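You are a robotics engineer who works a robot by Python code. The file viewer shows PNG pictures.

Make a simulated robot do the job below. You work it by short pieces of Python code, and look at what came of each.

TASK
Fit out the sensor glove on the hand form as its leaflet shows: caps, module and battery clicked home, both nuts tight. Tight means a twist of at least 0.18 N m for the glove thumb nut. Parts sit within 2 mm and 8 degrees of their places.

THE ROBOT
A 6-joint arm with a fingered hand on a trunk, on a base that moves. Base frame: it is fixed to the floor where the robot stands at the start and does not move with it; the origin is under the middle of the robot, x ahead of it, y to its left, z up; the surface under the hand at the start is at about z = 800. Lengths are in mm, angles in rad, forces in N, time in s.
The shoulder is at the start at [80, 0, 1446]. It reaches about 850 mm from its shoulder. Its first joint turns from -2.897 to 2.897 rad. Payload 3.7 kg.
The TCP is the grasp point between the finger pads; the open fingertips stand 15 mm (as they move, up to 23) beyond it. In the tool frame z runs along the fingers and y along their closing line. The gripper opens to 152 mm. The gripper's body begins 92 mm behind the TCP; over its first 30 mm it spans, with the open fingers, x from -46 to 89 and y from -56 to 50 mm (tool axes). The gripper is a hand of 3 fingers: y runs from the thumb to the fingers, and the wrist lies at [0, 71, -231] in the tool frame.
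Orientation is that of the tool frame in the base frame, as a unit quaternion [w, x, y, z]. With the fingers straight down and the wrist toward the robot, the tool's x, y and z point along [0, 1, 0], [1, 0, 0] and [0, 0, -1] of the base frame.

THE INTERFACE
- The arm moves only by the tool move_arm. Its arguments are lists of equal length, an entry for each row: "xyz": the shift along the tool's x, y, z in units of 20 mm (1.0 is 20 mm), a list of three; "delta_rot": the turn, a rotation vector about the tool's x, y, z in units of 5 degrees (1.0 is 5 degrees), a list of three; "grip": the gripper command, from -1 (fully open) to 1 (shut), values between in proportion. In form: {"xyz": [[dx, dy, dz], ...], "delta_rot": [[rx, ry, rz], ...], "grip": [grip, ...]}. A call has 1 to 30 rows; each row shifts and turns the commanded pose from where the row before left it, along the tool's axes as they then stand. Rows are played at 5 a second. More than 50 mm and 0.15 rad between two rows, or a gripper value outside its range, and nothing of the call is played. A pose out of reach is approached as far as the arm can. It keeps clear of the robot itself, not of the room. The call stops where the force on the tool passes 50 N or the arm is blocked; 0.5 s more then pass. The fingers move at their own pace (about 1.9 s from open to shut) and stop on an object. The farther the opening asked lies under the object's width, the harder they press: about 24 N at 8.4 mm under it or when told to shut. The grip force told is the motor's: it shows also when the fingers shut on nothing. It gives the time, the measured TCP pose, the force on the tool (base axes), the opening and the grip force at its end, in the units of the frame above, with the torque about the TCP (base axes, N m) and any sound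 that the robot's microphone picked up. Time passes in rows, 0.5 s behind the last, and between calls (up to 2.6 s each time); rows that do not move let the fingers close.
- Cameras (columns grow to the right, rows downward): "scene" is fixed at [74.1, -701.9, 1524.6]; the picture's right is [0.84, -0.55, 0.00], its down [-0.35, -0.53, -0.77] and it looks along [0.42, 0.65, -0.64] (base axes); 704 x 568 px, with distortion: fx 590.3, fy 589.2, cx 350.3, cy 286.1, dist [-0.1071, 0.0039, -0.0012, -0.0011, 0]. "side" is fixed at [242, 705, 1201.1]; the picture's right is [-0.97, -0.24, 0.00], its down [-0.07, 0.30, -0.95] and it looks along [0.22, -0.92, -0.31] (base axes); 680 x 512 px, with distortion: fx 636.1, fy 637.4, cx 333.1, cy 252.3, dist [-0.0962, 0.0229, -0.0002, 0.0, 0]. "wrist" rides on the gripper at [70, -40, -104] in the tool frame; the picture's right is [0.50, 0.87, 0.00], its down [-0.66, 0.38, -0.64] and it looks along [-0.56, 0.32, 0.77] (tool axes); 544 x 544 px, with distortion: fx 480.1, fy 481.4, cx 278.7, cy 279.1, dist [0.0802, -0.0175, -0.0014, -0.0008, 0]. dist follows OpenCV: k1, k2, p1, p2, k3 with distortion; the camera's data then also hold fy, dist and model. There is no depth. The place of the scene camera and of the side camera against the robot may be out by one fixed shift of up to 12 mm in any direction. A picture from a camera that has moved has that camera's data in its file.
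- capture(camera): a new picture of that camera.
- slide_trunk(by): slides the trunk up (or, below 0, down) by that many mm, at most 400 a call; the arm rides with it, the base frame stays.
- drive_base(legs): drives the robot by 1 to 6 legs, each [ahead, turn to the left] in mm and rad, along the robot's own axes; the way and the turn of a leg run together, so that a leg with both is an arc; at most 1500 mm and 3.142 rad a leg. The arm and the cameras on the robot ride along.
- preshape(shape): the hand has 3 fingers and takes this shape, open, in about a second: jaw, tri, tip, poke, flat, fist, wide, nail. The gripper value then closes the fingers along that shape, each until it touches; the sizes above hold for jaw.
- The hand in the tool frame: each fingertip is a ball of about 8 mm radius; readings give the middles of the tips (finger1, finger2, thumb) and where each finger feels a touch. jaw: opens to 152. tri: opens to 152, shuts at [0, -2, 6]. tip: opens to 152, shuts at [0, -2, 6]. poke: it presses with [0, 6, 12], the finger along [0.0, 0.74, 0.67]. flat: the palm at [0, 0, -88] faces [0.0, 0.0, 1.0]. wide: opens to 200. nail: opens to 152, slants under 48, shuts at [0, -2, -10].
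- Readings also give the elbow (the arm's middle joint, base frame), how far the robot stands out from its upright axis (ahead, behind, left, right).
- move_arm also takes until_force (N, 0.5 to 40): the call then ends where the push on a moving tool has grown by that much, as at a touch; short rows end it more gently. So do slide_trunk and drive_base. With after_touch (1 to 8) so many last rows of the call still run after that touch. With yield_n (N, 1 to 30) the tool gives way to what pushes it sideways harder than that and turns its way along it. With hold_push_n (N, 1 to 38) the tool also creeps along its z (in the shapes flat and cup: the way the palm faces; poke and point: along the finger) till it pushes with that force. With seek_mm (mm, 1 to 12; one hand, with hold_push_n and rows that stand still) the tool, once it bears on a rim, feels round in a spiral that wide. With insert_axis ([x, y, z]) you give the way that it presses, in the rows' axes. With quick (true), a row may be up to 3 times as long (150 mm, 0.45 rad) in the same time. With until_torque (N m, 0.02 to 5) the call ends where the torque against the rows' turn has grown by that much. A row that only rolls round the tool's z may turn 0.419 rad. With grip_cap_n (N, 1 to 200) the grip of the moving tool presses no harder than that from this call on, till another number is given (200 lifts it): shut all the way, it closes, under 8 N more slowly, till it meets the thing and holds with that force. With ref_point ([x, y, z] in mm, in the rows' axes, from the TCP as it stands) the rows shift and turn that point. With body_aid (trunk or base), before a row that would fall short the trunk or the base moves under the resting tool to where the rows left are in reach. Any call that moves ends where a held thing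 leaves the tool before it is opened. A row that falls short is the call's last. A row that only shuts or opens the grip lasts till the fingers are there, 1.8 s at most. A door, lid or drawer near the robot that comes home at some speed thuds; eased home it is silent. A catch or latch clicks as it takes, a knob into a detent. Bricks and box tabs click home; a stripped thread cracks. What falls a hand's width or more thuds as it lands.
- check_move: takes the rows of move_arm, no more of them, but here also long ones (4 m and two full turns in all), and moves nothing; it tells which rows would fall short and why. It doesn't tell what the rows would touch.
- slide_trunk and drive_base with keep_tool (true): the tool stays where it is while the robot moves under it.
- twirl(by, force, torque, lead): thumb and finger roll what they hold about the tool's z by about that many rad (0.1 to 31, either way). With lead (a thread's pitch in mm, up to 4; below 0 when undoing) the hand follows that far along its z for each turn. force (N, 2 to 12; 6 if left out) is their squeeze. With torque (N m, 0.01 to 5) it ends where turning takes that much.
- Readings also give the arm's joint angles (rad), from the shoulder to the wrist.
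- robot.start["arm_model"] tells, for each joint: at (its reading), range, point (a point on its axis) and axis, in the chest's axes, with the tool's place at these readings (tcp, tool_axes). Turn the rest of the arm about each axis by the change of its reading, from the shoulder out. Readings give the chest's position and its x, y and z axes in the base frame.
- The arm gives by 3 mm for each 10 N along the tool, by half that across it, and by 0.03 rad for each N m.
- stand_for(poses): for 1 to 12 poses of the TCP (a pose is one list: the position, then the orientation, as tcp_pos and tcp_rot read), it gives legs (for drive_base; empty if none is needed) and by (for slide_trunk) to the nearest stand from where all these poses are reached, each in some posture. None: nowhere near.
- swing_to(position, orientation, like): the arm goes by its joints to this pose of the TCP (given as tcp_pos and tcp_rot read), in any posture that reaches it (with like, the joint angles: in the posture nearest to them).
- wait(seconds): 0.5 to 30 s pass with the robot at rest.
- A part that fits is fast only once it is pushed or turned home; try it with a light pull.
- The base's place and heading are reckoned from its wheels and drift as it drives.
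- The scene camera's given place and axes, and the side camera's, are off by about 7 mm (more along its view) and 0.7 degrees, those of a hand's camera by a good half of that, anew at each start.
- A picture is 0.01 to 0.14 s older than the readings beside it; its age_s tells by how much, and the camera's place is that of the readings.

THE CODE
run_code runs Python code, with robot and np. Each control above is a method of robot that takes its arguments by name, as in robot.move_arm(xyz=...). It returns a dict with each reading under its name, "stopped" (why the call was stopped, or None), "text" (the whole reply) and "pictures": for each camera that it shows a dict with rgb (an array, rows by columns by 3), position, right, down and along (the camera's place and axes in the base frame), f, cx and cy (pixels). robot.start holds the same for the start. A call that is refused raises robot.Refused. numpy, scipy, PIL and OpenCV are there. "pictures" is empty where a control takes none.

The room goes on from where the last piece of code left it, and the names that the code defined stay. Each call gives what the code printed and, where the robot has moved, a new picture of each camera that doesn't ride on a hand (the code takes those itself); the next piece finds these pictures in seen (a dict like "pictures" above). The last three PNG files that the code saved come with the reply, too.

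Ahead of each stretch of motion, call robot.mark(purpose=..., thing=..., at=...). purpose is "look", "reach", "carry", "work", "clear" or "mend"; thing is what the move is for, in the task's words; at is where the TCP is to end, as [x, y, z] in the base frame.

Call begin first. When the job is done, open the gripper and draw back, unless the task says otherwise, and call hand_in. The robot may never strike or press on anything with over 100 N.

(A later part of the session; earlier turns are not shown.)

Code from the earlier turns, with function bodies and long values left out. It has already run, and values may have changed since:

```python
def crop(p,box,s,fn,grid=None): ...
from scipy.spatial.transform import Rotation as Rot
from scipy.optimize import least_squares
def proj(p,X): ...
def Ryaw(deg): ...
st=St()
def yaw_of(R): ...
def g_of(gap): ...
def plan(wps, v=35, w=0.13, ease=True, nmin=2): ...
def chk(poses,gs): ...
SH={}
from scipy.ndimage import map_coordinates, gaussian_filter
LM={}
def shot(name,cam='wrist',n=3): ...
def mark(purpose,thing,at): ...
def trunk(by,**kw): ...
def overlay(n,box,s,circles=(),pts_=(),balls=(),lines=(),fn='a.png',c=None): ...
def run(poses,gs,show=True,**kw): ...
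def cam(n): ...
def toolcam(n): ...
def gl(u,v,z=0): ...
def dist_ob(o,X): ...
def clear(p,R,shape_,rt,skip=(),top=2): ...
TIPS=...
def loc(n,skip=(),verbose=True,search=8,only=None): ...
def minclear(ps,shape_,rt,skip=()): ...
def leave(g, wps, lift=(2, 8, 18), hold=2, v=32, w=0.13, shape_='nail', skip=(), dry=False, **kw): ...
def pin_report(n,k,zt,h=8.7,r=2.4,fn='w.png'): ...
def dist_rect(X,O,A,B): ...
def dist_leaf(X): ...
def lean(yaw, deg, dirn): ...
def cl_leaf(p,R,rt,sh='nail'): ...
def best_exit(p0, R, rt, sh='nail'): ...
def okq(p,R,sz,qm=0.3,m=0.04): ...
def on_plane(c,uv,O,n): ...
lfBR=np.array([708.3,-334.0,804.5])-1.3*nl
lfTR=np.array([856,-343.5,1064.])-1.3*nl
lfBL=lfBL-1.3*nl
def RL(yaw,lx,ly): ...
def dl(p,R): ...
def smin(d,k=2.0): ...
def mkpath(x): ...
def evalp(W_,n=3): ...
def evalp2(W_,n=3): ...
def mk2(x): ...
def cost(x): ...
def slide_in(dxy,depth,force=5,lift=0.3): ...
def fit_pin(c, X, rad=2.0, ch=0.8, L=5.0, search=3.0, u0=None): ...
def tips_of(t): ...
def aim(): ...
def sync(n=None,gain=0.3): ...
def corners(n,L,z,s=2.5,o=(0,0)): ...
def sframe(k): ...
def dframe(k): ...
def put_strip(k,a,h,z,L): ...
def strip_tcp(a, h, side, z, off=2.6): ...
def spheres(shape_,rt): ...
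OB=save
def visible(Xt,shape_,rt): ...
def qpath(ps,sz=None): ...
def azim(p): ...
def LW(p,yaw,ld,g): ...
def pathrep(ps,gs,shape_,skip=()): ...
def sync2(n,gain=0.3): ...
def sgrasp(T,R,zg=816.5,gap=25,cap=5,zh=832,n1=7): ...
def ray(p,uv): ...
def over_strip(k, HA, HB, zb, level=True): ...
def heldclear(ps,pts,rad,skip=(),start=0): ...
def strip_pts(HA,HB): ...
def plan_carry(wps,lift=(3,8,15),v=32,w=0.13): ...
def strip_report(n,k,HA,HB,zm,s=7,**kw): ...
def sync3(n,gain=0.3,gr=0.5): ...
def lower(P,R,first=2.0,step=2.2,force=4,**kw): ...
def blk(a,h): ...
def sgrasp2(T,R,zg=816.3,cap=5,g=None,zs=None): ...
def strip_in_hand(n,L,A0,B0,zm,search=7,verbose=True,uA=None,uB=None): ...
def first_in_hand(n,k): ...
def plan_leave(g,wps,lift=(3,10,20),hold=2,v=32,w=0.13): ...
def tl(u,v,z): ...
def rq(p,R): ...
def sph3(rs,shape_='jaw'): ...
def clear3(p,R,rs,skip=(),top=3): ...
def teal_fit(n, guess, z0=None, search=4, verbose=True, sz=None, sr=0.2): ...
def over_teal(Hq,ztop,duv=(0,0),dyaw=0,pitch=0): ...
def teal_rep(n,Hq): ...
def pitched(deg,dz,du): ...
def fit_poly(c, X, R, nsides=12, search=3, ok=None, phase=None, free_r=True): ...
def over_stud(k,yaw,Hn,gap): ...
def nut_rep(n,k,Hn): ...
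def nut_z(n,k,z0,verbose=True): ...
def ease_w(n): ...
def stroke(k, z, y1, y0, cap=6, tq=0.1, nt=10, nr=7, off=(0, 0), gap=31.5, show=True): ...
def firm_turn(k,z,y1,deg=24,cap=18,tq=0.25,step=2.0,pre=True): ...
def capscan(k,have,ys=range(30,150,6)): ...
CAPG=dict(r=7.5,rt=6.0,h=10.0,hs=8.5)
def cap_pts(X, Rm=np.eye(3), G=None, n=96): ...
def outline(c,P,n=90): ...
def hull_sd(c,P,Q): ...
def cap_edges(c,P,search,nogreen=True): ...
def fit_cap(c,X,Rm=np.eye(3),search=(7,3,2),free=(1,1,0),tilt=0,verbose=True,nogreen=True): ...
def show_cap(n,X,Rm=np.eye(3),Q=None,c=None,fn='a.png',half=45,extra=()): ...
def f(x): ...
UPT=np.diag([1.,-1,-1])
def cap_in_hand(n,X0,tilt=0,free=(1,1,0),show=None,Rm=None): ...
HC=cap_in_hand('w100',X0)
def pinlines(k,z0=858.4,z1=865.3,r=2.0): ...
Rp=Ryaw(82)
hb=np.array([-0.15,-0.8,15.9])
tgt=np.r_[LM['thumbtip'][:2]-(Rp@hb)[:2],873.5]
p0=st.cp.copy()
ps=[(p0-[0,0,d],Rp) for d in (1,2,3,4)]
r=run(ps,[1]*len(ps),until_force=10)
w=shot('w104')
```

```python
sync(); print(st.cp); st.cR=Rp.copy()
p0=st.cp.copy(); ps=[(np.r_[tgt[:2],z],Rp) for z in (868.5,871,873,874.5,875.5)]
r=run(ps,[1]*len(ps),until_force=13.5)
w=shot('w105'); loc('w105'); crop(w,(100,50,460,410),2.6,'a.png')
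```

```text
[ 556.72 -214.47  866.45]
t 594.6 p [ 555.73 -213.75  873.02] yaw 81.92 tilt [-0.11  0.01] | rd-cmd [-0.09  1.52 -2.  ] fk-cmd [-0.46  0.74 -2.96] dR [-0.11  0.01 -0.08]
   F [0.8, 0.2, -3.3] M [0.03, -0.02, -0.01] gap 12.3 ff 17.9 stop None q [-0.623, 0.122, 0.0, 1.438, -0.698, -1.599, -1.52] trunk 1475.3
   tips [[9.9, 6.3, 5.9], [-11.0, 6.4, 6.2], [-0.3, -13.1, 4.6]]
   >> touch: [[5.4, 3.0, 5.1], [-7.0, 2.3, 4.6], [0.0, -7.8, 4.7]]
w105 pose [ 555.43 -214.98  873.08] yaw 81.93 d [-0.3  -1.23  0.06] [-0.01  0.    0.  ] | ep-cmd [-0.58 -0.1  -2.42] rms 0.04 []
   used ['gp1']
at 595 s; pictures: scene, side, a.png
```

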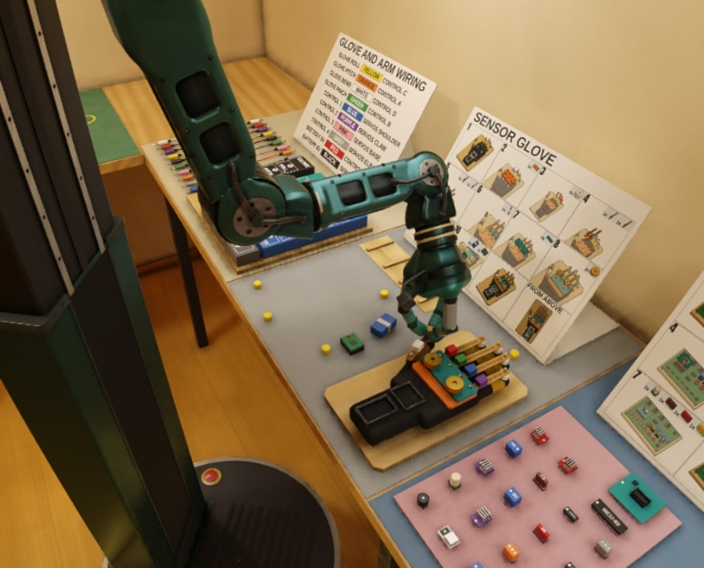

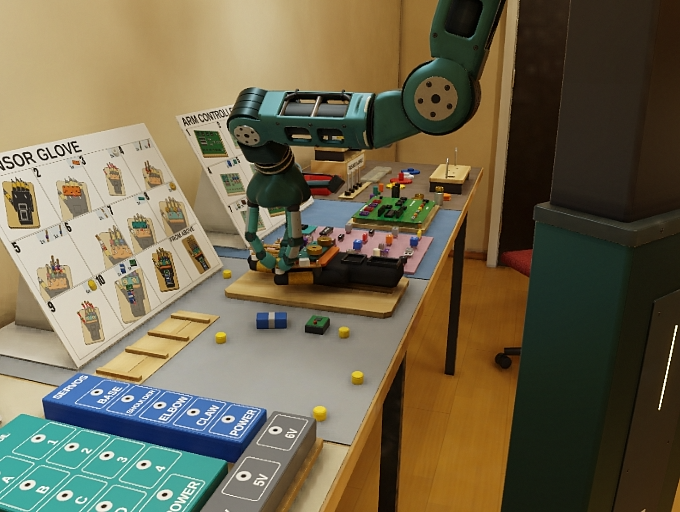

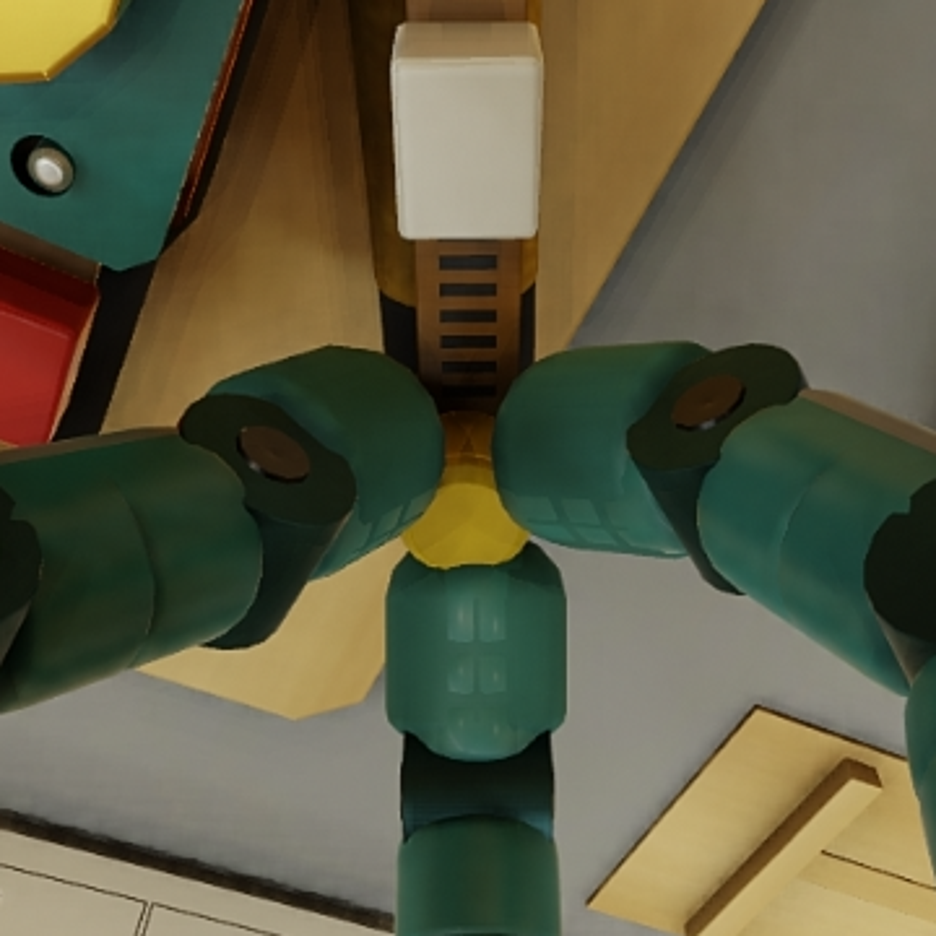

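```python
TIPS.pop('thumbtip',None); OB['c_thumbtip']=('c',LM['thumbtip'][:2].copy(),7.5,868.6)
print(lfBR,lfBL,lfTR)
C6=np.array([682.3,-292.4,810.2])
def detail(p,R,shape_,rt,skip=(),top=5):
    sp=spheres(shape_,rt); X=np.array(p)+sp[:,:3]@R.T; out=[]
    for k,o in OB.items():
        if k in skip: continue
        d=dist_ob(o,X)-sp[:,3]; out.append((round(float(d.min()),1),k,int(d.argmin())))
    d=dist_leaf(X)-sp[:,3]; out.append((round(float(d.min()),1),'leaflet',int(d.argmin())))
    return sorted(out)[:top]
for y in list(range(-150,181,10)):
    p=np.r_[C6[:2],816]
    print(y,[okq(p,Ryaw(y),z) for z in (1477,1440,1400)],detail(p,Ryaw(y),'jaw',17.5,skip=('cap6',),top=3))
```

```text
[ 707.17 -333.92  805.14] [735.11  79.94 802.24] [ 854.87 -343.42 1064.64]
-150 [np.False_, np.True_, np.True_] [(-2.6, 'leaflet', 16), (2.8, 'board', 8), (5.1, 'fing1', 10)]
-140 [np.False_, np.True_, np.True_] [(-5.6, 'leaflet', 69), (-2.0, 'fing1', 10), (1.3, 'board', 8)]
-130 [np.False_, np.False_, np.True_] [(-8.1, 'leaflet', 69), (-7.0, 'fing1', 10), (-6.5, 'spf2', 11)]
-120 [np.False_, np.False_, np.True_] [(-11.8, 's_green', 11), (-9.3, 'spf2', 11), (-8.3, 'leaflet', 69)]
-110 [np.False_, np.False_, np.False_] [(-9.9, 's_green', 11), (-9.1, 'spf2', 11), (-6.4, 'leaflet', 69)]
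-100 [np.False_, np.False_, np.False_] [(-3.7, 'fing1', 10), (-2.4, 'leaflet', 69), (-1.8, 's_green', 11)]
-90 [np.False_, np.False_, np.False_] [(-4.7, 'leaflet', 2), (1.7, 'spf3', 11), (2.2, 'fing1', 10)]
-80 [np.False_, np.False_, np.False_] [(-6.6, 'leaflet', 2), (6.9, 'spf3', 11), (7.0, 'board', 9)]
-70 [np.False_, np.False_, np.False_] [(-7.6, 'leaflet', 2), (10.1, 'board', 9), (14.1, 's_blue', 11)]
-60 [np.False_, np.False_, np.False_] [(-7.7, 'leaflet', 2), (11.0, 'board', 16), (21.9, 'fing2', 11)]
-50 [np.False_, np.False_, np.False_] [(-6.9, 'leaflet', 2), (7.6, 'board', 16), (17.9, 'fing0', 18)]
-40 [np.False_, np.False_, np.False_] [(-5.1, 'leaflet', 2), (5.0, 'board', 15), (11.2, 'spf1', 18)]
-30 [np.False_, np.False_, np.False_] [(-2.6, 'leaflet', 2), (2.8, 'board', 15), (5.1, 'fing1', 17)]
-20 [np.False_, np.False_, np.False_] [(-2.0, 'fing1', 17), (0.7, 'leaflet', 2), (1.3, 'board', 15)]
-10 [np.False_, np.False_, np.False_] [(-7.0, 'fing1', 17), (-6.5, 'spf2', 18), (-5.6, 's_green', 18)]
0 [np.False_, np.False_, np.False_] [(-11.8, 's_green', 18), (-9.3, 'spf2', 18), (-7.4, 'pin_f2', 18)]
10 [np.False_, np.False_, np.False_] [(-9.9, 's_green', 18), (-9.1, 'spf2', 18), (-6.1, 'fing1', 17)]
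20 [np.False_, np.False_, np.False_] [(-3.7, 'fing1', 17), (-2.1, 'leaflet', 9), (-1.8, 's_green', 18)]
30 [np.False_, np.False_, np.False_] [(-4.7, 'leaflet', 9), (1.7, 'spf3', 18), (2.2, 'fing1', 17)]
40 [np.False_, np.False_, np.False_] [(-6.6, 'leaflet', 9), (6.9, 'spf3', 18), (7.0, 'board', 16)]
50 [np.False_, np.False_, np.False_] [(-7.6, 'leaflet', 9), (10.1, 'board', 16), (14.1, 's_blue', 18)]
60 [np.False_, np.False_, np.False_] [(-7.7, 'leaflet', 9), (11.0, 'board', 2), (21.9, 'fing2', 18)]
70 [np.False_, np.False_, np.True_] [(-6.9, 'leaflet', 9), (7.6, 'board', 2), (17.9, 'fing0', 4)]
80 [np.False_, np.False_, np.True_] [(-5.1, 'leaflet', 9), (5.0, 'board', 1), (11.2, 'spf1', 4)]
90 [np.False_, np.False_, np.True_] [(-2.6, 'leaflet', 9), (2.8, 'board', 1), (5.1, 'fing1', 3)]
100 [np.False_, np.True_, np.True_] [(-2.0, 'fing1', 3), (0.7, 'leaflet', 9), (1.3, 'board', 1)]
110 [np.False_, np.True_, np.True_] [(-7.0, 'fing1', 3), (-6.5, 'spf2', 4), (-5.6, 's_green', 4)]
120 [np.False_, np.True_, np.True_] [(-11.8, 's_green', 4), (-9.3, 'spf2', 4), (-7.4, 'pin_f2', 4)]
130 [np.True_, np.True_, np.True_] [(-9.9, 's_green', 4), (-9.1, 'spf2', 4), (-6.1, 'fing1', 3)]
140 [np.True_, np.True_, np.True_] [(-3.7, 'fing1', 3), (-2.1, 'leaflet', 16), (-1.8, 's_green', 4)]
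150 [np.True_, np.True_, np.True_] [(-4.7, 'leaflet', 16), (1.7, 'spf3', 4), (2.2, 'fing1', 3)]
160 [np.False_, np.False_, np.False_] [(-6.6, 'leaflet', 16), (6.9, 'spf3', 4), (7.0, 'board', 2)]
170 [np.True_, np.True_, np.True_] [(-7.6, 'leaflet', 16), (10.1, 'board', 2), (14.1, 's_blue', 4)]
180 [np.True_, np.True_, np.True_] [(-7.7, 'leaflet', 16), (11.0, 'board', 9), (21.9, 'fing2', 4)]
at 595 s; pictures: none, as the robot has not moved
```

```python
def yr(p,sz,ys=range(0,200,2)):
    ok=[y for y in ys if okq(np.array(p,float),Ryaw(y),sz)]; out=[]
    for y in ok:
        if out and y-out[-1][1]<=2: out[-1][1]=y
        else: out.append([y,y])
    return out
PZ={'cap6':(682.3,-292.4,817.5),'cap6h':(682.3,-292.4,890),'f2':(630.3,-294.3,871),'f2h':(630.3,-294.3,902),'f1':(617.7,-269.6,871),'f1h':(617.7,-269.6,902),'f3':(621.9,-318,871),'f4':(599.6,-340.5,871),'tb':(499.6,-238.4,880),'tbh':(499.6,-238.4,905),'cap1':(589.8,-47.1,817.5),'cap3':(425.2,-110.2,817.5),'cap3h':(425.2,-110.2,860),'cap4':(380,13.9,817.5),'cap4h':(380,13.9,860),'cap5':(404.9,104.9,817.5),'cap5h':(404.9,104.9,860),'bat':(537.6,-116.8,817),'mod':(468.3,-123.5,817),'pkB':tuple(gl(-112.5,0,868)),'pkBh':tuple(gl(-112.5,0,900)),'pkM':tuple(gl(-62,0,868)),'pkMh':tuple(gl(-62,0,900))}
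for k,p in PZ.items(): print(k,'az %.0f'%azim(p),[ (sz,yr(p,sz)) for sz in (1477,1455,1435)])
```

```text
cap6 az -22 [(1477, [[126, 154], [164, 190]]), (1455, [[104, 152], [164, 198]]), (1435, [[90, 152], [166, 198]])]
cap6h az -22 [(1477, [[70, 152], [166, 198]]), (1455, [[58, 150], [166, 198]]), (1435, [[46, 150], [166, 198]])]
f2 az -24 [(1477, [[38, 148], [164, 198]]), (1455, [[20, 148], [164, 198]]), (1435, [[0, 148], [164, 198]])]
f2h az -24 [(1477, [[12, 148], [164, 198]]), (1455, [[12, 148], [164, 198]]), (1435, [[36, 146], [164, 198]])]
f1 az -22 [(1477, [[16, 150], [166, 198]]), (1455, [[0, 150], [166, 198]]), (1435, [[28, 150], [166, 198]])]
f1h az -22 [(1477, [[12, 150], [166, 198]]), (1455, [[36, 150], [166, 198]]), (1435, [[48, 150], [168, 198]])]
f3 az -28 [(1477, [[38, 146], [160, 198]]), (1455, [[20, 144], [160, 198]]), (1435, [[0, 144], [160, 198]])]
f4 az -32 [(1477, [[26, 142], [156, 198]]), (1455, [[6, 140], [156, 198]]), (1435, [[0, 140], [156, 198]])]
tb az -25 [(1477, [[42, 148], [162, 198]]), (1455, [[50, 148], [162, 198]]), (1435, [[56, 148], [164, 198]])]
tbh az -25 [(1477, [[52, 148], [164, 198]]), (1455, [[58, 148], [164, 198]]), (1435, [[64, 146], [164, 198]])]
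cap1 az 11 [(1477, [[42, 184], [196, 198]]), (1455, [[0, 184], [198, 198]]), (1435, [[38, 184], [198, 198]])]
cap3 az 1 [(1477, [[44, 176], [186, 198]]), (1455, [[58, 176], [186, 198]]), (1435, [[68, 176], [186, 198]])]
cap3h az 1 [(1477, [[68, 176], [186, 198]]), (1455, [[76, 176], [188, 198]]), (1435, [[84, 176], [188, 198]])]
cap4 az 42 [(1477, [[84, 198]]), (1455, [[98, 198]]), (1435, [[108, 198]])]
cap4h az 42 [(1477, [[108, 198]]), (1455, [[116, 198]]), (1435, [[122, 198]])]
cap5 az 52 [(1477, [[0, 26], [76, 198]]), (1455, [[0, 2], [100, 198]]), (1435, [[112, 198]])]
cap5h az 52 [(1477, [[112, 198]]), (1455, [[120, 198]]), (1435, [[128, 198]])]
bat az -0 [(1477, [[0, 174], [186, 198]]), (1455, [[40, 174], [186, 198]]), (1435, [[54, 172], [186, 198]])]
mod az -2 [(1477, [[36, 172], [184, 198]]), (1455, [[52, 172], [184, 198]]), (1435, [[62, 172], [184, 198]])]
pkB az -47 [(1477, [[20, 128], [140, 198]]), (1455, [[28, 126], [140, 198]]), (1435, [[36, 126], [140, 198]])]
pkBh az -47 [(1477, [[32, 126], [140, 198]]), (1455, [[38, 126], [142, 198]]), (1435, [[44, 126], [142, 198]])]
pkM az -40 [(1477, [[24, 134], [148, 198]]), (1455, [[32, 134], [148, 198]]), (1435, [[40, 132], [148, 198]])]
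pkMh az -40 [(1477, [[36, 134], [148, 198]]), (1455, [[42, 132], [148, 198]]), (1435, [[48, 132], [148, 198]])]
at 595 s; pictures: none, as the robot has not moved
```

```python
sync(); st.cR=Rp.copy(); print(st.cp)
C6=np.array([682.3,-292.4,810.2]); R6=Ryaw(98.5)
mark('reach','cap',np.r_[C6[:2],853])
wps=[((600,-238,903),Ryaw(88),g_of(19)),((668,-284,901),Ryaw(97),g_of(18)),(np.r_[C6[:2],893],R6,g_of(18))]
r=leave(g_of(20),wps,shape_='jaw',lift=(3,10,19),skip=('c_thumbtip','pin_thumbtip','s_white'),grip_cap_n=6)
print([clear(st.p-[0,0,d],R6,'jaw',17,top=2) for d in (0,10,20,30,40)])
if r is not None and r['stopped'] is None:
    r=trunk(-40)
    w=shot('w106'); loc('w106'); crop(w,(0,0,544,544),1.8,'a.png')
```

```text
[ 556.05 -214.96  875.15]
12 every row is in reach ((7.5, 'sptt'), 0)
t 598.0 p [ 683.54 -294.07  894.56] yaw 97.98 tilt [-0.11 -0.01] | rd-cmd [ 1.59 -1.32  2.5 ] fk-cmd [ 0.89 -2.02  0.61] dR [-0.11 -0.01 -0.52]
   F [-0.6, -0.2, -0.2] M [0.0, -0.01, -0.01] gap 18.9 ff 0.0 stop None q [-0.469, 0.538, 0.0, 0.873, -0.695, -1.206, -1.765] trunk 1475.3
   tips [[15.1, 9.7, 5.5], [-15.4, 9.1, 5.9], [-0.1, -17.8, 6.0]]
[[(31.1, 'pin_f2'), (32.5, 's_green')], [(24.6, 'pin_f2'), (25.7, 's_green')], [(18.7, 's_green'), (18.9, 'pin_f2')], [(12.7, 's_green'), (14.1, 'pin_f2')], [(7.5, 's_green'), (8.9, 'spf2')]]
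t 598.9 p [ 683.27 -294.76  854.73] yaw 97.98 tilt [-0.11 -0.01] | rd-cmd [ 1.07 -2.71  1.1 ] fk-cmd [ 0.87 -2.01  2.36] dR [-0.11 -0.01 -0.52]
   F [-1.4, -0.9, -1.2] M [0.01, -0.02, 0.01] gap 18.9 ff 0.0 stop None q [-0.469, 0.532, 0.0, 0.89, -0.693, -1.211, -1.772] trunk 1435.4
   tips [[15.1, 9.7, 5.5], [-15.4, 9.1, 5.9], [-0.1, -17.8, 6.0]]
w106 pose [ 683.09 -293.95  855.13] yaw 97.96 d [-0.19  0.81  0.4 ] [-0.    0.01 -0.02] | ep-cmd [ 0.79 -1.55  2.13] rms 0.02 []
   used ['f2']
at 599 s; pictures: scene, side, a.png
```

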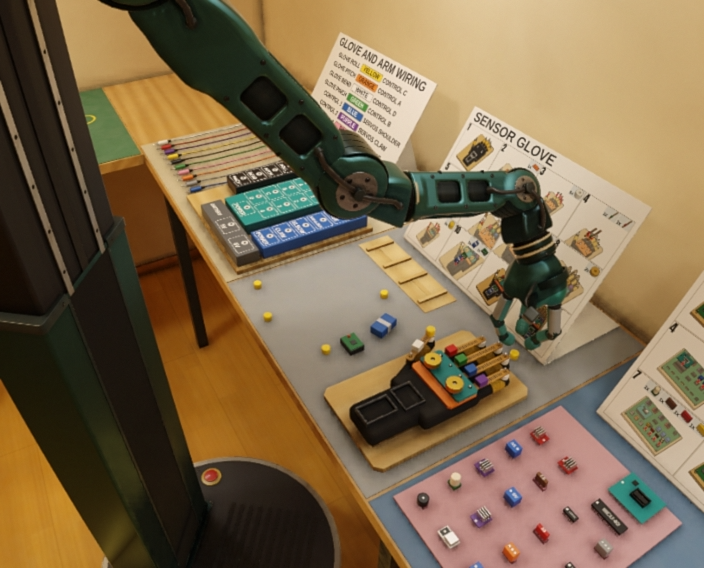

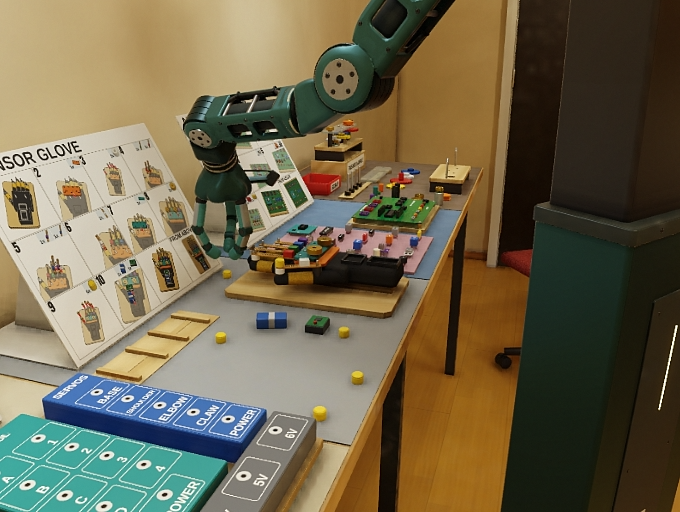

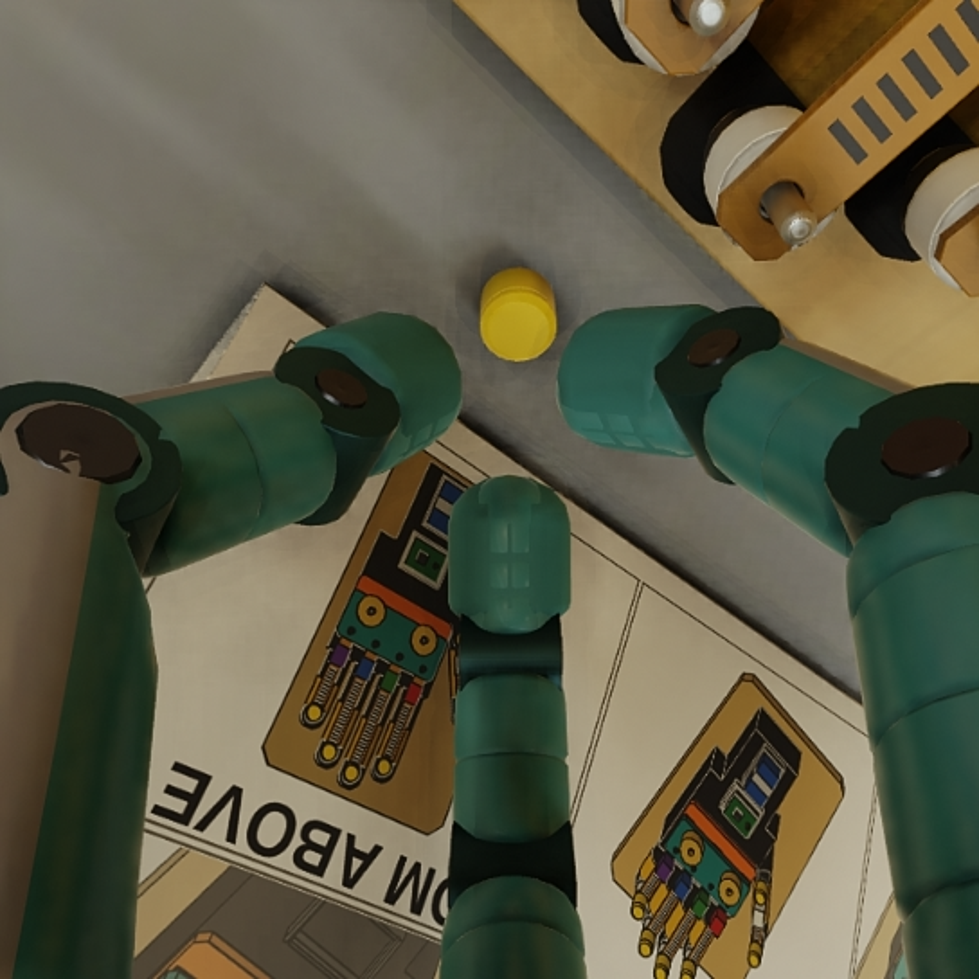

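```python
c=cam('w106'); X,Rm,Q=fit_cap(c,C6)
L=[np.array([lfBR+(lfBL-lfBR)*t for t in np.linspace(0,0.35,20)]),np.array([lfBR+(lfTR-lfBR)*t for t in np.linspace(0,0.15,20)])]
sp=spheres('jaw',17.4); W_=SH['w106']['ep']+sp[:21,:3]@SH['w106']['eR'].T
overlay('w106',(0,0,544,544),1.9,lines=L,balls=[(W_[i],sp[i,3]) for i in range(21) if i%7<4],circles=[(np.r_[LM['f2'][:2],835],10),(np.r_[LM['f2'][:2],845],10),(np.r_[LM['f2'][:2],855.8],7.5),(LM['f3'],1.3),(LM['f2'],1.3)])
for y in (96,97,98,99,100):
    print(y,detail(np.r_[X[:2],817.7],Ryaw(y),'jaw',17.4,skip=('cap6',),top=6))
```

```text
cap top [ 682.4  -291.68  810.2 ] up [-0.  0.  1.] n 90 good 90 rms 0.12 grow px -0.03
96 [(0.2, 'leaflet', 9), (1.5, 'fing1', 3), (2.8, 'board', 1), (3.8, 'spf1', 4), (4.9, 's_red', 4), (5.8, 'spf2', 4)]
97 [(0.5, 'leaflet', 9), (0.8, 'fing1', 3), (2.7, 'board', 1), (3.6, 'spf1', 4), (4.6, 's_red', 4), (5.0, 'spf2', 4)]
98 [(0.1, 'fing1', 3), (0.8, 'leaflet', 9), (2.5, 'board', 1), (3.4, 'spf1', 4), (4.2, 'spf2', 4), (4.4, 's_red', 4)]
99 [(-0.6, 'fing1', 3), (1.2, 'leaflet', 9), (2.4, 'board', 1), (3.3, 'spf1', 4), (3.4, 'spf2', 4), (4.0, 's_green', 4)]
100 [(-1.3, 'fing1', 3), (1.5, 'leaflet', 9), (2.3, 'board', 1), (2.6, 'spf2', 4), (3.2, 's_green', 4), (3.2, 'spf1', 4)]
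at 599 s; pictures: a.png
```

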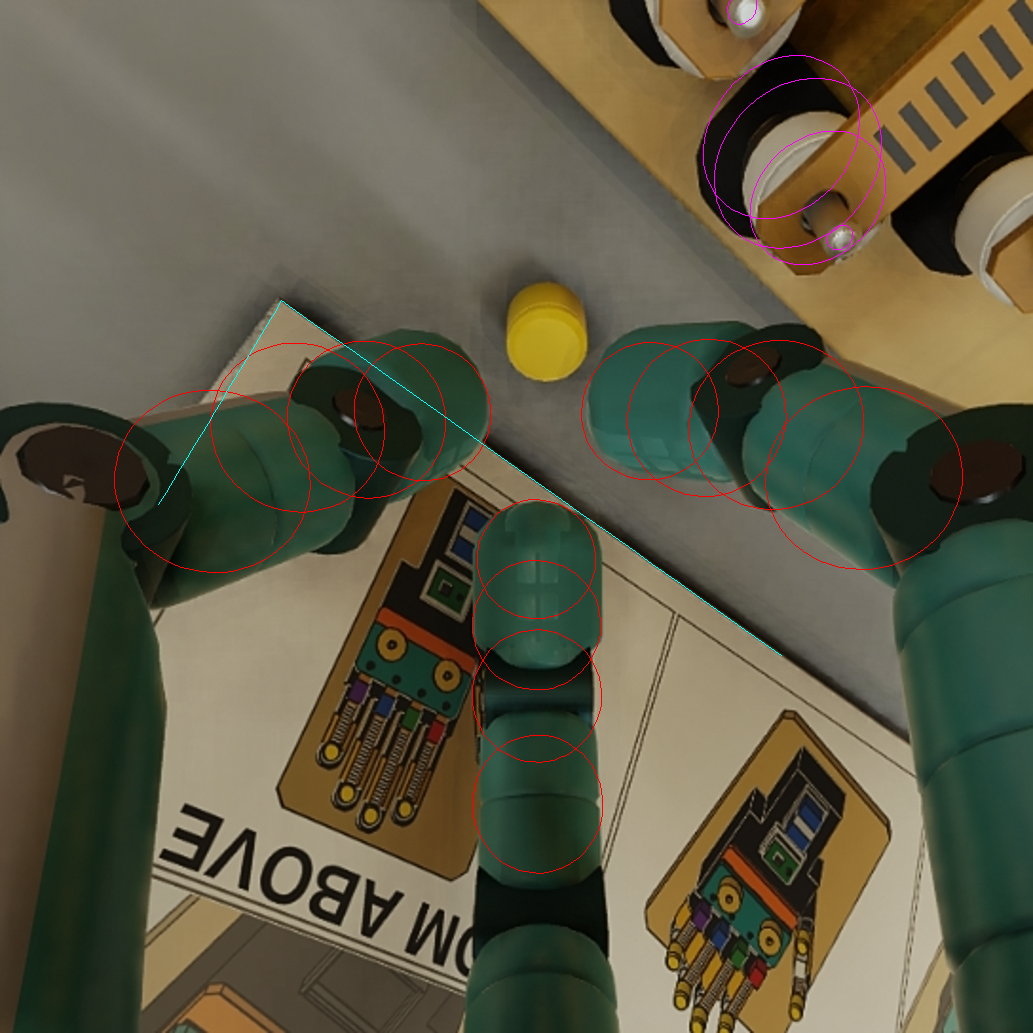

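```python
sync3('w106'); T=np.array([682.1,-291.9]); R6=Ryaw(99.5)
mark('reach','cap',np.r_[T,817.7])
ps=[(np.r_[T,z],R6) for z in (850,845,840,835,830,826,822.5,819.5,817.7)]
print(chk(ps,[st.g]*len(ps)).split('\n')[0])
r=run(ps,[st.g]*len(ps),until_force=3)
if 'a touch' not in r['text'] and abs(st.p[2]-817.7)<1.3:
    r=run([ps[-1]]*3,[1]*3,grip_cap_n=6)
w=shot('w107'); loc('w107'); crop(w,(0,0,544,544),1.8,'a.png')
HC=cap_in_hand('w107',st.R.T@(np.r_[T,810.2]-st.p),show='b.png')
```

```text
seen-aim [0.22 0.41 0.83]
every row is in reach
t 601.2 p [ 681.16 -291.2   816.84] yaw 99.59 tilt [-0.23 -0.02] | rd-cmd [-0.68  0.61 -1.1 ] fk-cmd [-1.2   0.78 -0.63] dR [-0.23 -0.02  0.09]
   F [-0.4, 0.0, -0.2] M [-0.01, 0.04, 0.01] gap 18.9 ff 0.0 stop None q [-0.473, 0.6, 0.0, 0.6, -0.761, -1.033, -1.627] trunk 1436.8
   tips [[15.1, 9.7, 5.5], [-15.4, 9.1, 5.9], [-0.1, -17.8, 6.0]]
t 602.4 p [ 681.41 -291.29  817.15] yaw 99.59 tilt [-0.23 -0.02] | rd-cmd [-0.88  0.61 -1.  ] fk-cmd [-0.51  0.62 -0.11] dR [-0.23 -0.02  0.09]
   F [1.3, 0.2, 0.4] M [0.02, 0.01, 0.01] gap 12.7 ff 6.0 stop None q [-0.473, 0.6, 0.0, 0.602, -0.761, -1.033, -1.627] trunk 1436.8
   tips [[10.3, 6.2, 6.3], [-11.7, 7.4, 5.6], [0.7, -12.8, 4.7]]
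   >> mean force: [0.23, 0.23, -0.05]
   >> touch: [[6.3, 3.4, 6.3], [-6.2, 4.1, 6.3], [-0.6, -7.2, 6.2]]
w107 pose [ 681.18 -291.92  818.58] yaw 99.82 d [-0.23 -0.63  1.43] [0.06 0.01 0.23] | ep-cmd [-0.92 -0.02  0.88] rms 0.46 []
   used ['f2', 'f3']
cap top [-1.29  0.51  6.95] up [ 0.  0. -1.] n 21 good 20 rms 0.27 grow px 0.23
at 602 s; pictures: scene, side, a.png, b.png
```

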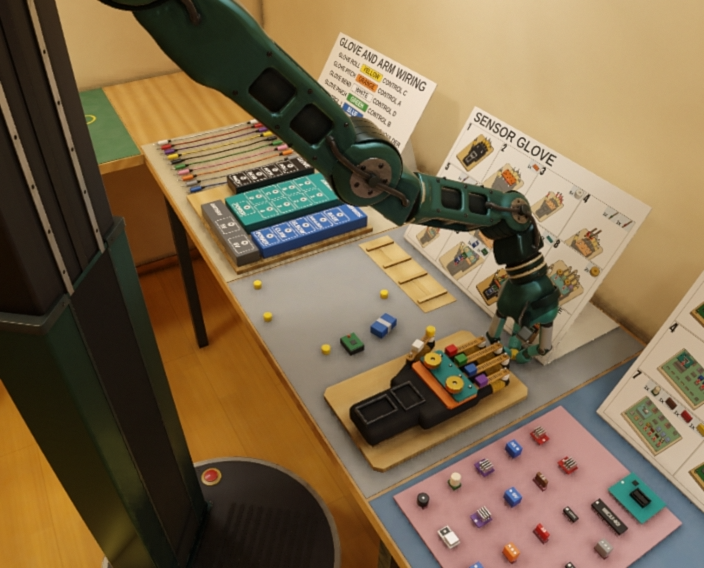

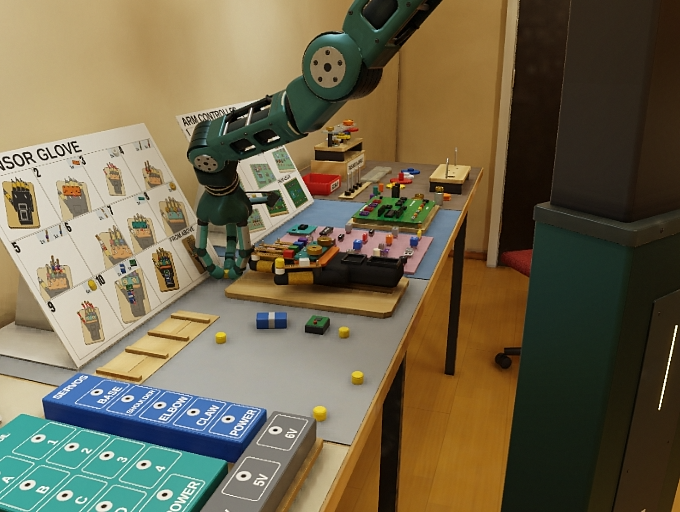

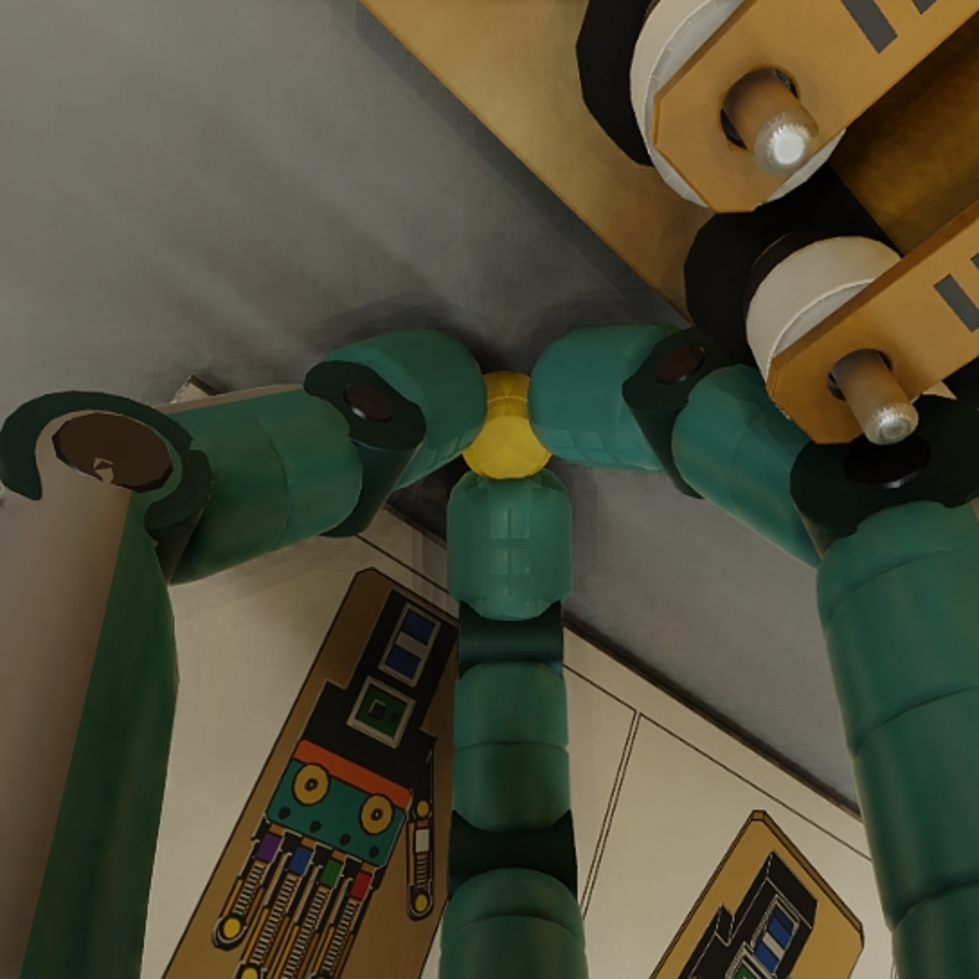

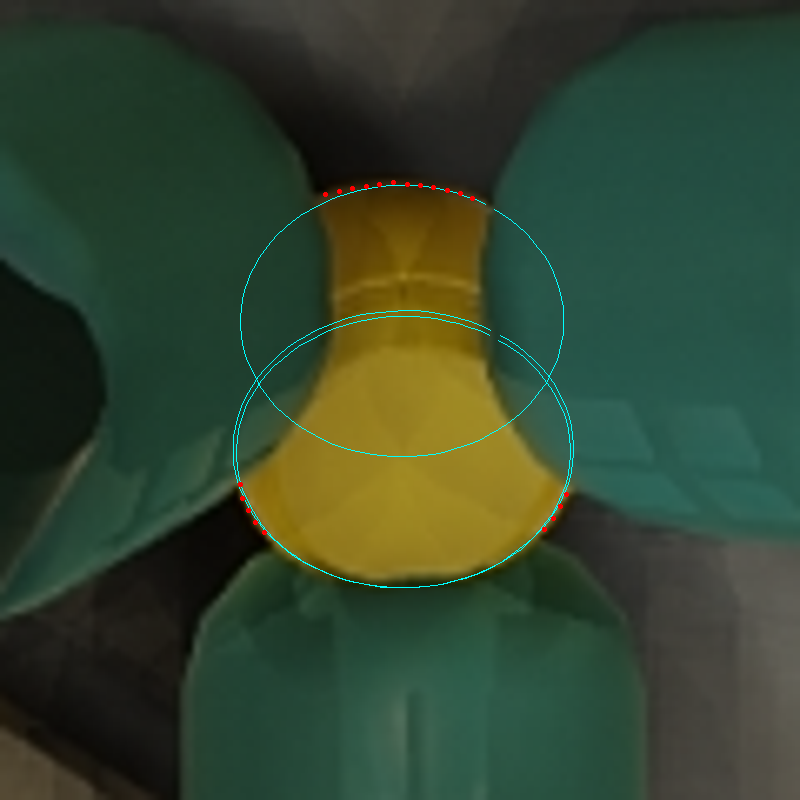

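```python
def disc_edges(c,X,Rm,rd,zd,search=2.0,n=72):
    img=c['rgb'].astype(float); a=np.linspace(0,2*np.pi,n,endpoint=False); E=np.c_[np.cos(a),np.sin(a),0*a]
    P=np.array(X)+(rd*E+[0,0,zd])@Rm.T; uv=proj(c,P); tg=np.roll(uv,-1,0)-np.roll(uv,1,0); N=np.c_[tg[:,1],-tg[:,0]]; N/=np.linalg.norm(N,axis=1,keepdims=True); N*=np.sign(((uv-uv.mean(0))*N).sum(1))[:,None]
    s=np.arange(-search-2,search+2.01,0.25); Pp=uv[:,None,:]+s[None,:,None]*N[:,None,:]
    V=np.stack([map_coordinates(img[...,i],[Pp[...,1],Pp[...,0]],order=1,mode='nearest') for i in range(3)],-1)
    B=gaussian_filter(V[...,2]+0.25*(V[...,0]+V[...,1]),(0.7,2),mode=('wrap','nearest')); G_=-(B[:,4:]-B[:,:-4]); sm=s[2:-2]; G_[:,np.abs(sm)>search]=-1e9
    j=np.clip(G_.argmax(1),1,len(sm)-2); ii=np.arange(n); y0,y1,y2=G_[ii,j-1],G_[ii,j],G_[ii,j+1]
    off=sm[j]+0.25*np.clip(0.5*(y0-y2)/(y0-2*y1+y2-1e-9),-1,1); out=V[ii,np.minimum(j+2+7,len(s)-1)]
    ok=(y0>-1e8)&(y2>-1e8)&(y1>3)&(out[:,0]>out[:,1])&(out[:,2]<0.3*out[:,0])
    return (uv+off[:,None]*N)[ok]
a_=np.linspace(0,2*np.pi,96,endpoint=False); E96=np.c_[np.cos(a_),np.sin(a_),0*a_]
D=[]
for n,X0 in [('w99',[596,-82,810.2]),('w61',LM['cap2']),('w71',LM['cap2']),('w74',LM['cap2']),('w61',LM['cap1']),('w106',C6)]:
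    c=cam(n); X,Rm,Q=fit_cap(c,np.r_[X0[:2],810.2],verbose=False); D.append((c,X,disc_edges(c,X,Rm,6,0.3,3)))
r_=least_squares(lambda x:np.concatenate([hull_sd(c,X+x[0]*E96+[0,0,x[1]],Q) for c,X,Q in D]),[6,0.],loss='cauchy',f_scale=0.4); print(r_.x,np.median(np.abs(r_.fun)),[len(d[2]) for d in D])
CAPG.update(rd=r_.x[0],zd=r_.x[1])
def cap6d(n,X0,Rm=None,c=None,show=None,sz=0.01,st_=0.25):
    c=c or toolcam(n); X=np.array(X0,float).copy(); Rm=(UPT if Rm is None else Rm).copy(); Xz=X[2]
    X,Rm,Q=fit_cap(c,X,Rm,search=(5,2.5),verbose=False); R0=Rm.copy(); w=np.zeros(2)
    for s_ in (3.5,2.5,1.5):
        Q=cap_edges(c,cap_pts(X,Rm),2.0); Qd=disc_edges(c,X,Rm,CAPG['rd'],CAPG['zd'],s_)
        def m(x): return x[:3],Rot.from_rotvec([x[3]/10,x[4]/10,0]).as_matrix()@R0
        def f(x):
            X_,R_=m(x); return np.r_[hull_sd(c,cap_pts(X_,R_),Q)-x[5],hull_sd(c,X_+(CAPG['rd']*E96+[0,0,CAPG['zd']])@R_.T,Qd) if len(Qd) else [],(x[2]-Xz)*0.3/sz,x[3:5]/10*0.3/st_,x[5]*3]
        r=least_squares(f,np.r_[X,w*10,0],loss='cauchy',f_scale=0.4); X,Rm=m(r.x); w=r.x[3:5]/10
    b=X-CAPG['h']*Rm[:,2]
    print(n,'top',X.round(2),'bottom',b.round(2),'up',Rm[:,2].round(3),'tilt %.1f'%np.degrees(np.linalg.norm(w)),'n',len(Q),len(Qd),'med %.2f'%np.median(np.abs(r.fun[:-4])))
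    if show: show_cap(n,X,Rm,np.r_[Q,Qd],c=c,fn=show,half=45,extra=[X+(CAPG['rd']*E96+[0,0,CAPG['zd']])@Rm.T])
    return X,Rm,b
for n in ('w100','w101','w102'): cap6d(n,[-0.2,-0.8,5.73])
H6=cap6d('w107',[-1.29,0.51,7.4],show='a.png')
```

```text
[5.91 1.16] 0.341519591810858 [51, 71, 56, 66, 64, 46]
w100 top [-0.27 -0.67  5.73] bottom [-0.15 -1.04 15.92] up [-0.01  0.04 -1.  ] tilt 2.1 n 23 34 med 0.18
w101 top [-0.53 -0.49  5.73] bottom [ 0.13 -0.9  15.9 ] up [-0.07  0.04 -1.  ] tilt 4.4 n 17 22 med 0.09
w102 top [-0.55 -0.48  5.73] bottom [-0.07 -0.73 15.92] up [-0.05  0.02 -1.  ] tilt 3.0 n 24 33 med 0.17
w107 top [-1.13  0.77  7.4 ] bottom [-2.11  0.3  17.54] up [ 0.1   0.05 -0.99] tilt 6.1 n 20 30 med 0.19
at 602 s; pictures: a.png
```

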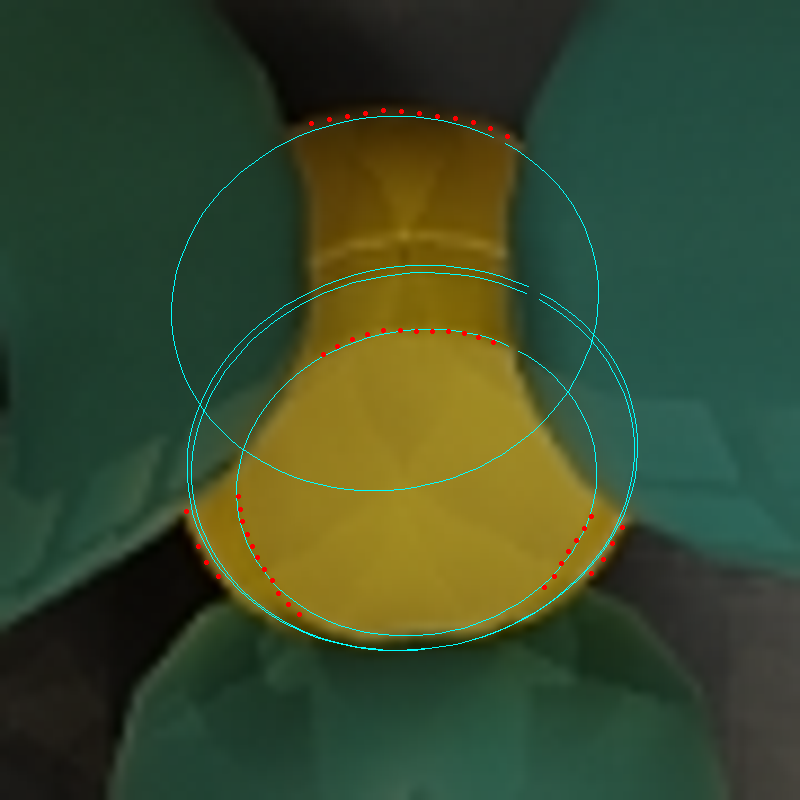

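```python
D=[]
for n,X0 in [('w99',[596,-82,810.2]),('w61',LM['cap2']),('w71',LM['cap2']),('w74',LM['cap2']),('w61',LM['cap1']),('w106',C6)]:
    c=cam(n); X,Rm,Q=fit_cap(c,np.r_[X0[:2],810.2],verbose=False); D.append((c,X,Q,disc_edges(c,X,Rm,CAPG['rd'],CAPG['zd'],2)))
def f(x):
    G=dict(r=x[0],rt=x[1],h=x[2],hs=x[3]); out=[]
    for i,(c,X,Q,Qd) in enumerate(D):
        X_=np.r_[X[:2]+x[5+3*i:7+3*i],800+x[2]]
        out+=[hull_sd(c,cap_pts(X_,G=G),Q)-x[7+3*i],hull_sd(c,X_+x[1]*E96,Qd),[x[7+3*i]*3]]
    return np.r_[np.concatenate(out),x[4]]
r_=least_squares(f,np.r_[7.5,6,11,9.5,0,np.zeros(3*len(D))],loss='cauchy',f_scale=0.4); print(r_.x.round(2),np.median(np.abs(r_.fun)))
for k in ('f2',):
    for y in range(20,166,5):
        print(y,okq(np.r_[LM[k][:2],872],Ryaw(y),1477),detail(np.r_[LM[k][:2],873.5],Ryaw(y),'jaw',12.5,skip=('pin_'+k,),top=3),detail(np.r_[LM[k][:2],876],Ryaw(y),'jaw',17.5,skip=('pin_'+k,),top=2))
```

```text
[ 7.45  5.9  11.48 10.24 -0.   -0.07 -0.06  0.01  0.    0.06  0.1   0.03 -0.08 -0.46 -0.02 -0.06  0.05 -0.05 -0.02 -0.11 -0.09 -0.06 -0.14] 0.12593605867957045
20 False [(-0.8, 's_green', 14), (3.4, 'spf2', 0), (4.1, 's_red', 0)] [(1.9, 's_green', 14), (5.6, 's_red', 0)]
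25 False [(-0.7, 's_green', 14), (3.3, 's_red', 0), (3.4, 'spf2', 7)] [(2.2, 's_green', 14), (4.4, 'pin_f1', 0)]
30 False [(-0.5, 's_green', 14), (2.6, 's_red', 0), (3.4, 'spf2', 7)] [(2.7, 's_green', 14), (2.9, 'pin_f1', 0)]
35 False [(-0.3, 's_green', 14), (1.9, 's_red', 0), (2.5, 'pin_f1', 1)] [(1.5, 'pin_f1', 0), (2.8, 's_red', 0)]
40 True [(0.1, 's_green', 14), (1.3, 'pin_f1', 1), (1.5, 's_red', 0)] [(0.2, 'pin_f1', 0), (2.0, 'pin_f3', 14)]
45 True [(0.4, 'pin_f1', 1), (0.5, 's_green', 14), (1.2, 's_red', 0)] [(-0.8, 'pin_f1', 0), (0.5, 'pin_f3', 14)]
50 True [(-0.3, 'pin_f1', 1), (0.8, 'pin_f3', 15), (0.9, 's_green', 14)] [(-1.5, 'pin_f1', 0), (-0.9, 'pin_f3', 14)]
55 True [(-0.6, 'pin_f1', 1), (-0.2, 'pin_f3', 15), (1.2, 's_green', 14)] [(-2.2, 'pin_f3', 14), (-1.9, 'pin_f1', 0)]
60 True [(-0.9, 'pin_f3', 15), (-0.5, 'pin_f1', 1), (1.1, 's_blue', 14)] [(-3.1, 'pin_f3', 14), (-1.8, 'pin_f1', 0)]
65 True [(-1.3, 'pin_f3', 15), (-0.2, 'pin_f1', 1), (0.8, 's_blue', 14)] [(-3.8, 'pin_f3', 14), (-1.4, 'pin_f1', 0)]
70 True [(-1.5, 'pin_f3', 15), (0.4, 's_green', 0), (0.5, 'pin_f1', 1)] [(-4.0, 'pin_f3', 14), (-0.6, 'pin_f1', 0)]
75 True [(-1.3, 'pin_f3', 15), (-0.0, 's_green', 0), (0.5, 's_blue', 14)] [(-3.7, 'pin_f3', 14), (0.5, 'pin_f1', 0)]
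80 True [(-0.9, 'pin_f3', 15), (-0.3, 's_green', 0), (0.4, 's_blue', 14)] [(-3.0, 'pin_f3', 14), (1.7, 'pin_f1', 0)]
85 True [(-0.6, 's_green', 0), (-0.1, 'pin_f3', 15), (0.4, 's_blue', 14)] [(-2.0, 'pin_f3', 14), (1.7, 's_blue', 14)]
90 True [(-0.8, 's_green', 0), (0.5, 's_blue', 14), (1.0, 'pin_f3', 15)] [(-0.8, 'pin_f3', 14), (1.9, 's_blue', 14)]
95 True [(-0.8, 's_green', 0), (0.8, 's_blue', 14), (2.2, 'pin_f3', 15)] [(0.6, 'pin_f3', 14), (1.8, 's_green', 0)]
100 True [(-0.8, 's_green', 0), (1.3, 's_blue', 14), (3.4, 'spf2', 0)] [(1.7, 's_green', 0), (2.1, 'pin_f3', 14)]
105 True [(-0.8, 's_green', 0), (2.0, 's_blue', 14), (3.4, 'spf2', 7)] [(1.7, 's_green', 0), (3.7, 'pin_f3', 14)]
110 True [(-0.8, 's_green', 0), (2.7, 's_blue', 14), (3.4, 'spf2', 0)] [(1.7, 's_green', 0), (4.6, 's_blue', 14)]
115 True [(-0.8, 's_green', 0), (3.4, 'spf2', 7), (3.6, 's_blue', 14)] [(1.7, 's_green', 0), (5.6, 's_blue', 14)]
120 True [(-0.8, 's_green', 0), (3.4, 'spf2', 0), (4.5, 's_blue', 14)] [(1.7, 's_green', 0), (6.7, 's_blue', 14)]
125 True [(-0.8, 's_green', 0), (3.4, 'spf2', 14), (5.5, 's_blue', 14)] [(1.7, 's_green', 0), (7.8, 's_blue', 14)]
130 True [(-0.8, 's_green', 0), (3.4, 'spf2', 0), (6.0, 's_red', 7)] [(1.7, 's_green', 0), (7.9, 's_red', 7)]
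135 True [(-0.8, 's_green', 0), (3.4, 'spf2', 14), (5.1, 's_red', 7)] [(1.7, 's_green', 0), (6.7, 's_red', 7)]
140 True [(-0.8, 's_green', 0), (3.4, 'spf2', 0), (4.1, 's_red', 7)] [(1.9, 's_green', 0), (5.6, 's_red', 7)]
145 True [(-0.7, 's_green', 0), (3.3, 's_red', 7), (3.4, 'spf2', 14)] [(2.2, 's_green', 0), (4.4, 'pin_f1', 7)]
150 False [(-0.5, 's_green', 0), (2.6, 's_red', 7), (3.4, 'spf2', 0)] [(2.7, 's_green', 0), (2.9, 'pin_f1', 7)]
155 False [(-0.3, 's_green', 0), (1.9, 's_red', 7), (2.5, 'pin_f1', 8)] [(1.5, 'pin_f1', 7), (2.8, 's_red', 7)]
160 False [(0.1, 's_green', 0), (1.3, 'pin_f1', 8), (1.5, 's_red', 7)] [(0.2, 'pin_f1', 7), (2.0, 'pin_f3', 0)]
165 True [(0.4, 'pin_f1', 8), (0.5, 's_green', 0), (1.2, 's_red', 7)] [(-0.8, 'pin_f1', 7), (0.5, 'pin_f3', 0)]
at 602 s; pictures: none, as the robot has not moved
```

```python
CAPG.update(r=7.45,rt=5.9,h=11.48,hs=10.24,rd=5.9,zd=0.0)
OB['c_thumbtip']=('c',LM['thumbtip'][:2].copy(),7.5,869.6)
for k in ('cap1','cap3','cap4','cap5'): OB[k]=OB[k][:3]+(811.5,)
H6=cap6d('w107',[-1.29,0.51,6.1]); OB.pop('cap6')
Rp=Ryaw(106); tgt=np.r_[LM['f2'][:2]-(Rp@H6[2])[:2],901]
mark('carry','cap',np.r_[tgt[:2],876])
r=trunk(40)
ps,gs=plan([(np.r_[st.cp[:2]-[3,0],884],Ryaw(101),1),(np.r_[tgt[:2]+[14,0],901],Ryaw(105),1),(tgt,Rp,1)],v=24)
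print(chk(ps,gs).split('\n')[0],minclear(ps,'jaw',13.5,()),len(ps),heldclear(ps,np.array([[0,0,17.6]]),7.5))
r=run(ps,gs)
w=shot('w108'); loc('w108'); crop(w,(0,0,544,544),1.8,'a.png'); H6=cap6d('w108',H6[0],show='b.png')
```

```text
w107 top [-0.94  0.76  6.1 ] bottom [-2.06  0.25 17.51] up [ 0.1   0.04 -0.99] tilt 6.2 n 21 30 med 0.22
t 603.6 p [ 681.01 -291.25  857.54] yaw 99.59 tilt [-0.23 -0.02] | rd-cmd [-0.98  0.52  0.3 ] fk-cmd [-1.2   0.78 -0.63] dR [-0.23 -0.02  0.09]
   F [1.0, 0.6, -0.1] M [0.01, -0.03, -0.05] gap 12.9 ff 5.6 stop None q [-0.473, 0.6, 0.0, 0.6, -0.761, -1.033, -1.627] trunk 1476.8
   tips [[10.3, 6.2, 6.3], [-11.7, 7.4, 5.6], [0.7, -12.8, 4.7]]
   >> touch: [[6.5, 3.0, 6.0], [-5.8, 3.9, 6.1], [-0.1, -7.5, 5.9]]
every row is in reach ((12.0, 's_green'), 0) 6 [(35.9, 'fing1'), (35.4, 'spf2'), (30.6, 'spf2'), (16.8, 'pin_f2'), (10.0, 'pin_f2'), (9.7, 'pin_f2')]
t 605.3 p [ 628.21 -292.78  899.43] yaw 105.94 tilt [-0.13  0.1 ] | rd-cmd [-0.09  2.17 -2.3 ] fk-cmd [-0.25  2.41 -0.84] dR [-0.13  0.1  -0.06]
   F [0.2, 0.3, -0.6] M [0.01, 0.0, 0.01] gap 12.9 ff 5.9 stop None q [-0.428, 0.297, 0.0, 1.293, -0.614, -1.241, -2.03] trunk 1476.8
   tips [[10.3, 6.2, 6.3], [-11.7, 7.4, 5.6], [0.7, -12.8, 4.7]]
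   >> touch: [[5.6, 2.6, 5.5], [-6.0, 4.2, 6.2], [-0.1, -7.0, 5.6]]
w108 pose [ 628.29 -292.73  899.47] yaw 105.94 d [0.08 0.05 0.04] [ 0. -0.  0.] | ep-cmd [-0.09  2.34 -1.53] rms 0.00 []
   used ['f3']
w108 top [-0.85  0.72  6.1 ] bottom [-1.88  0.14 17.52] up [ 0.09  0.05 -0.99] tilt 5.9 n 24 32 med 0.13
at 605 s; pictures: scene, side, a.png, b.png
```

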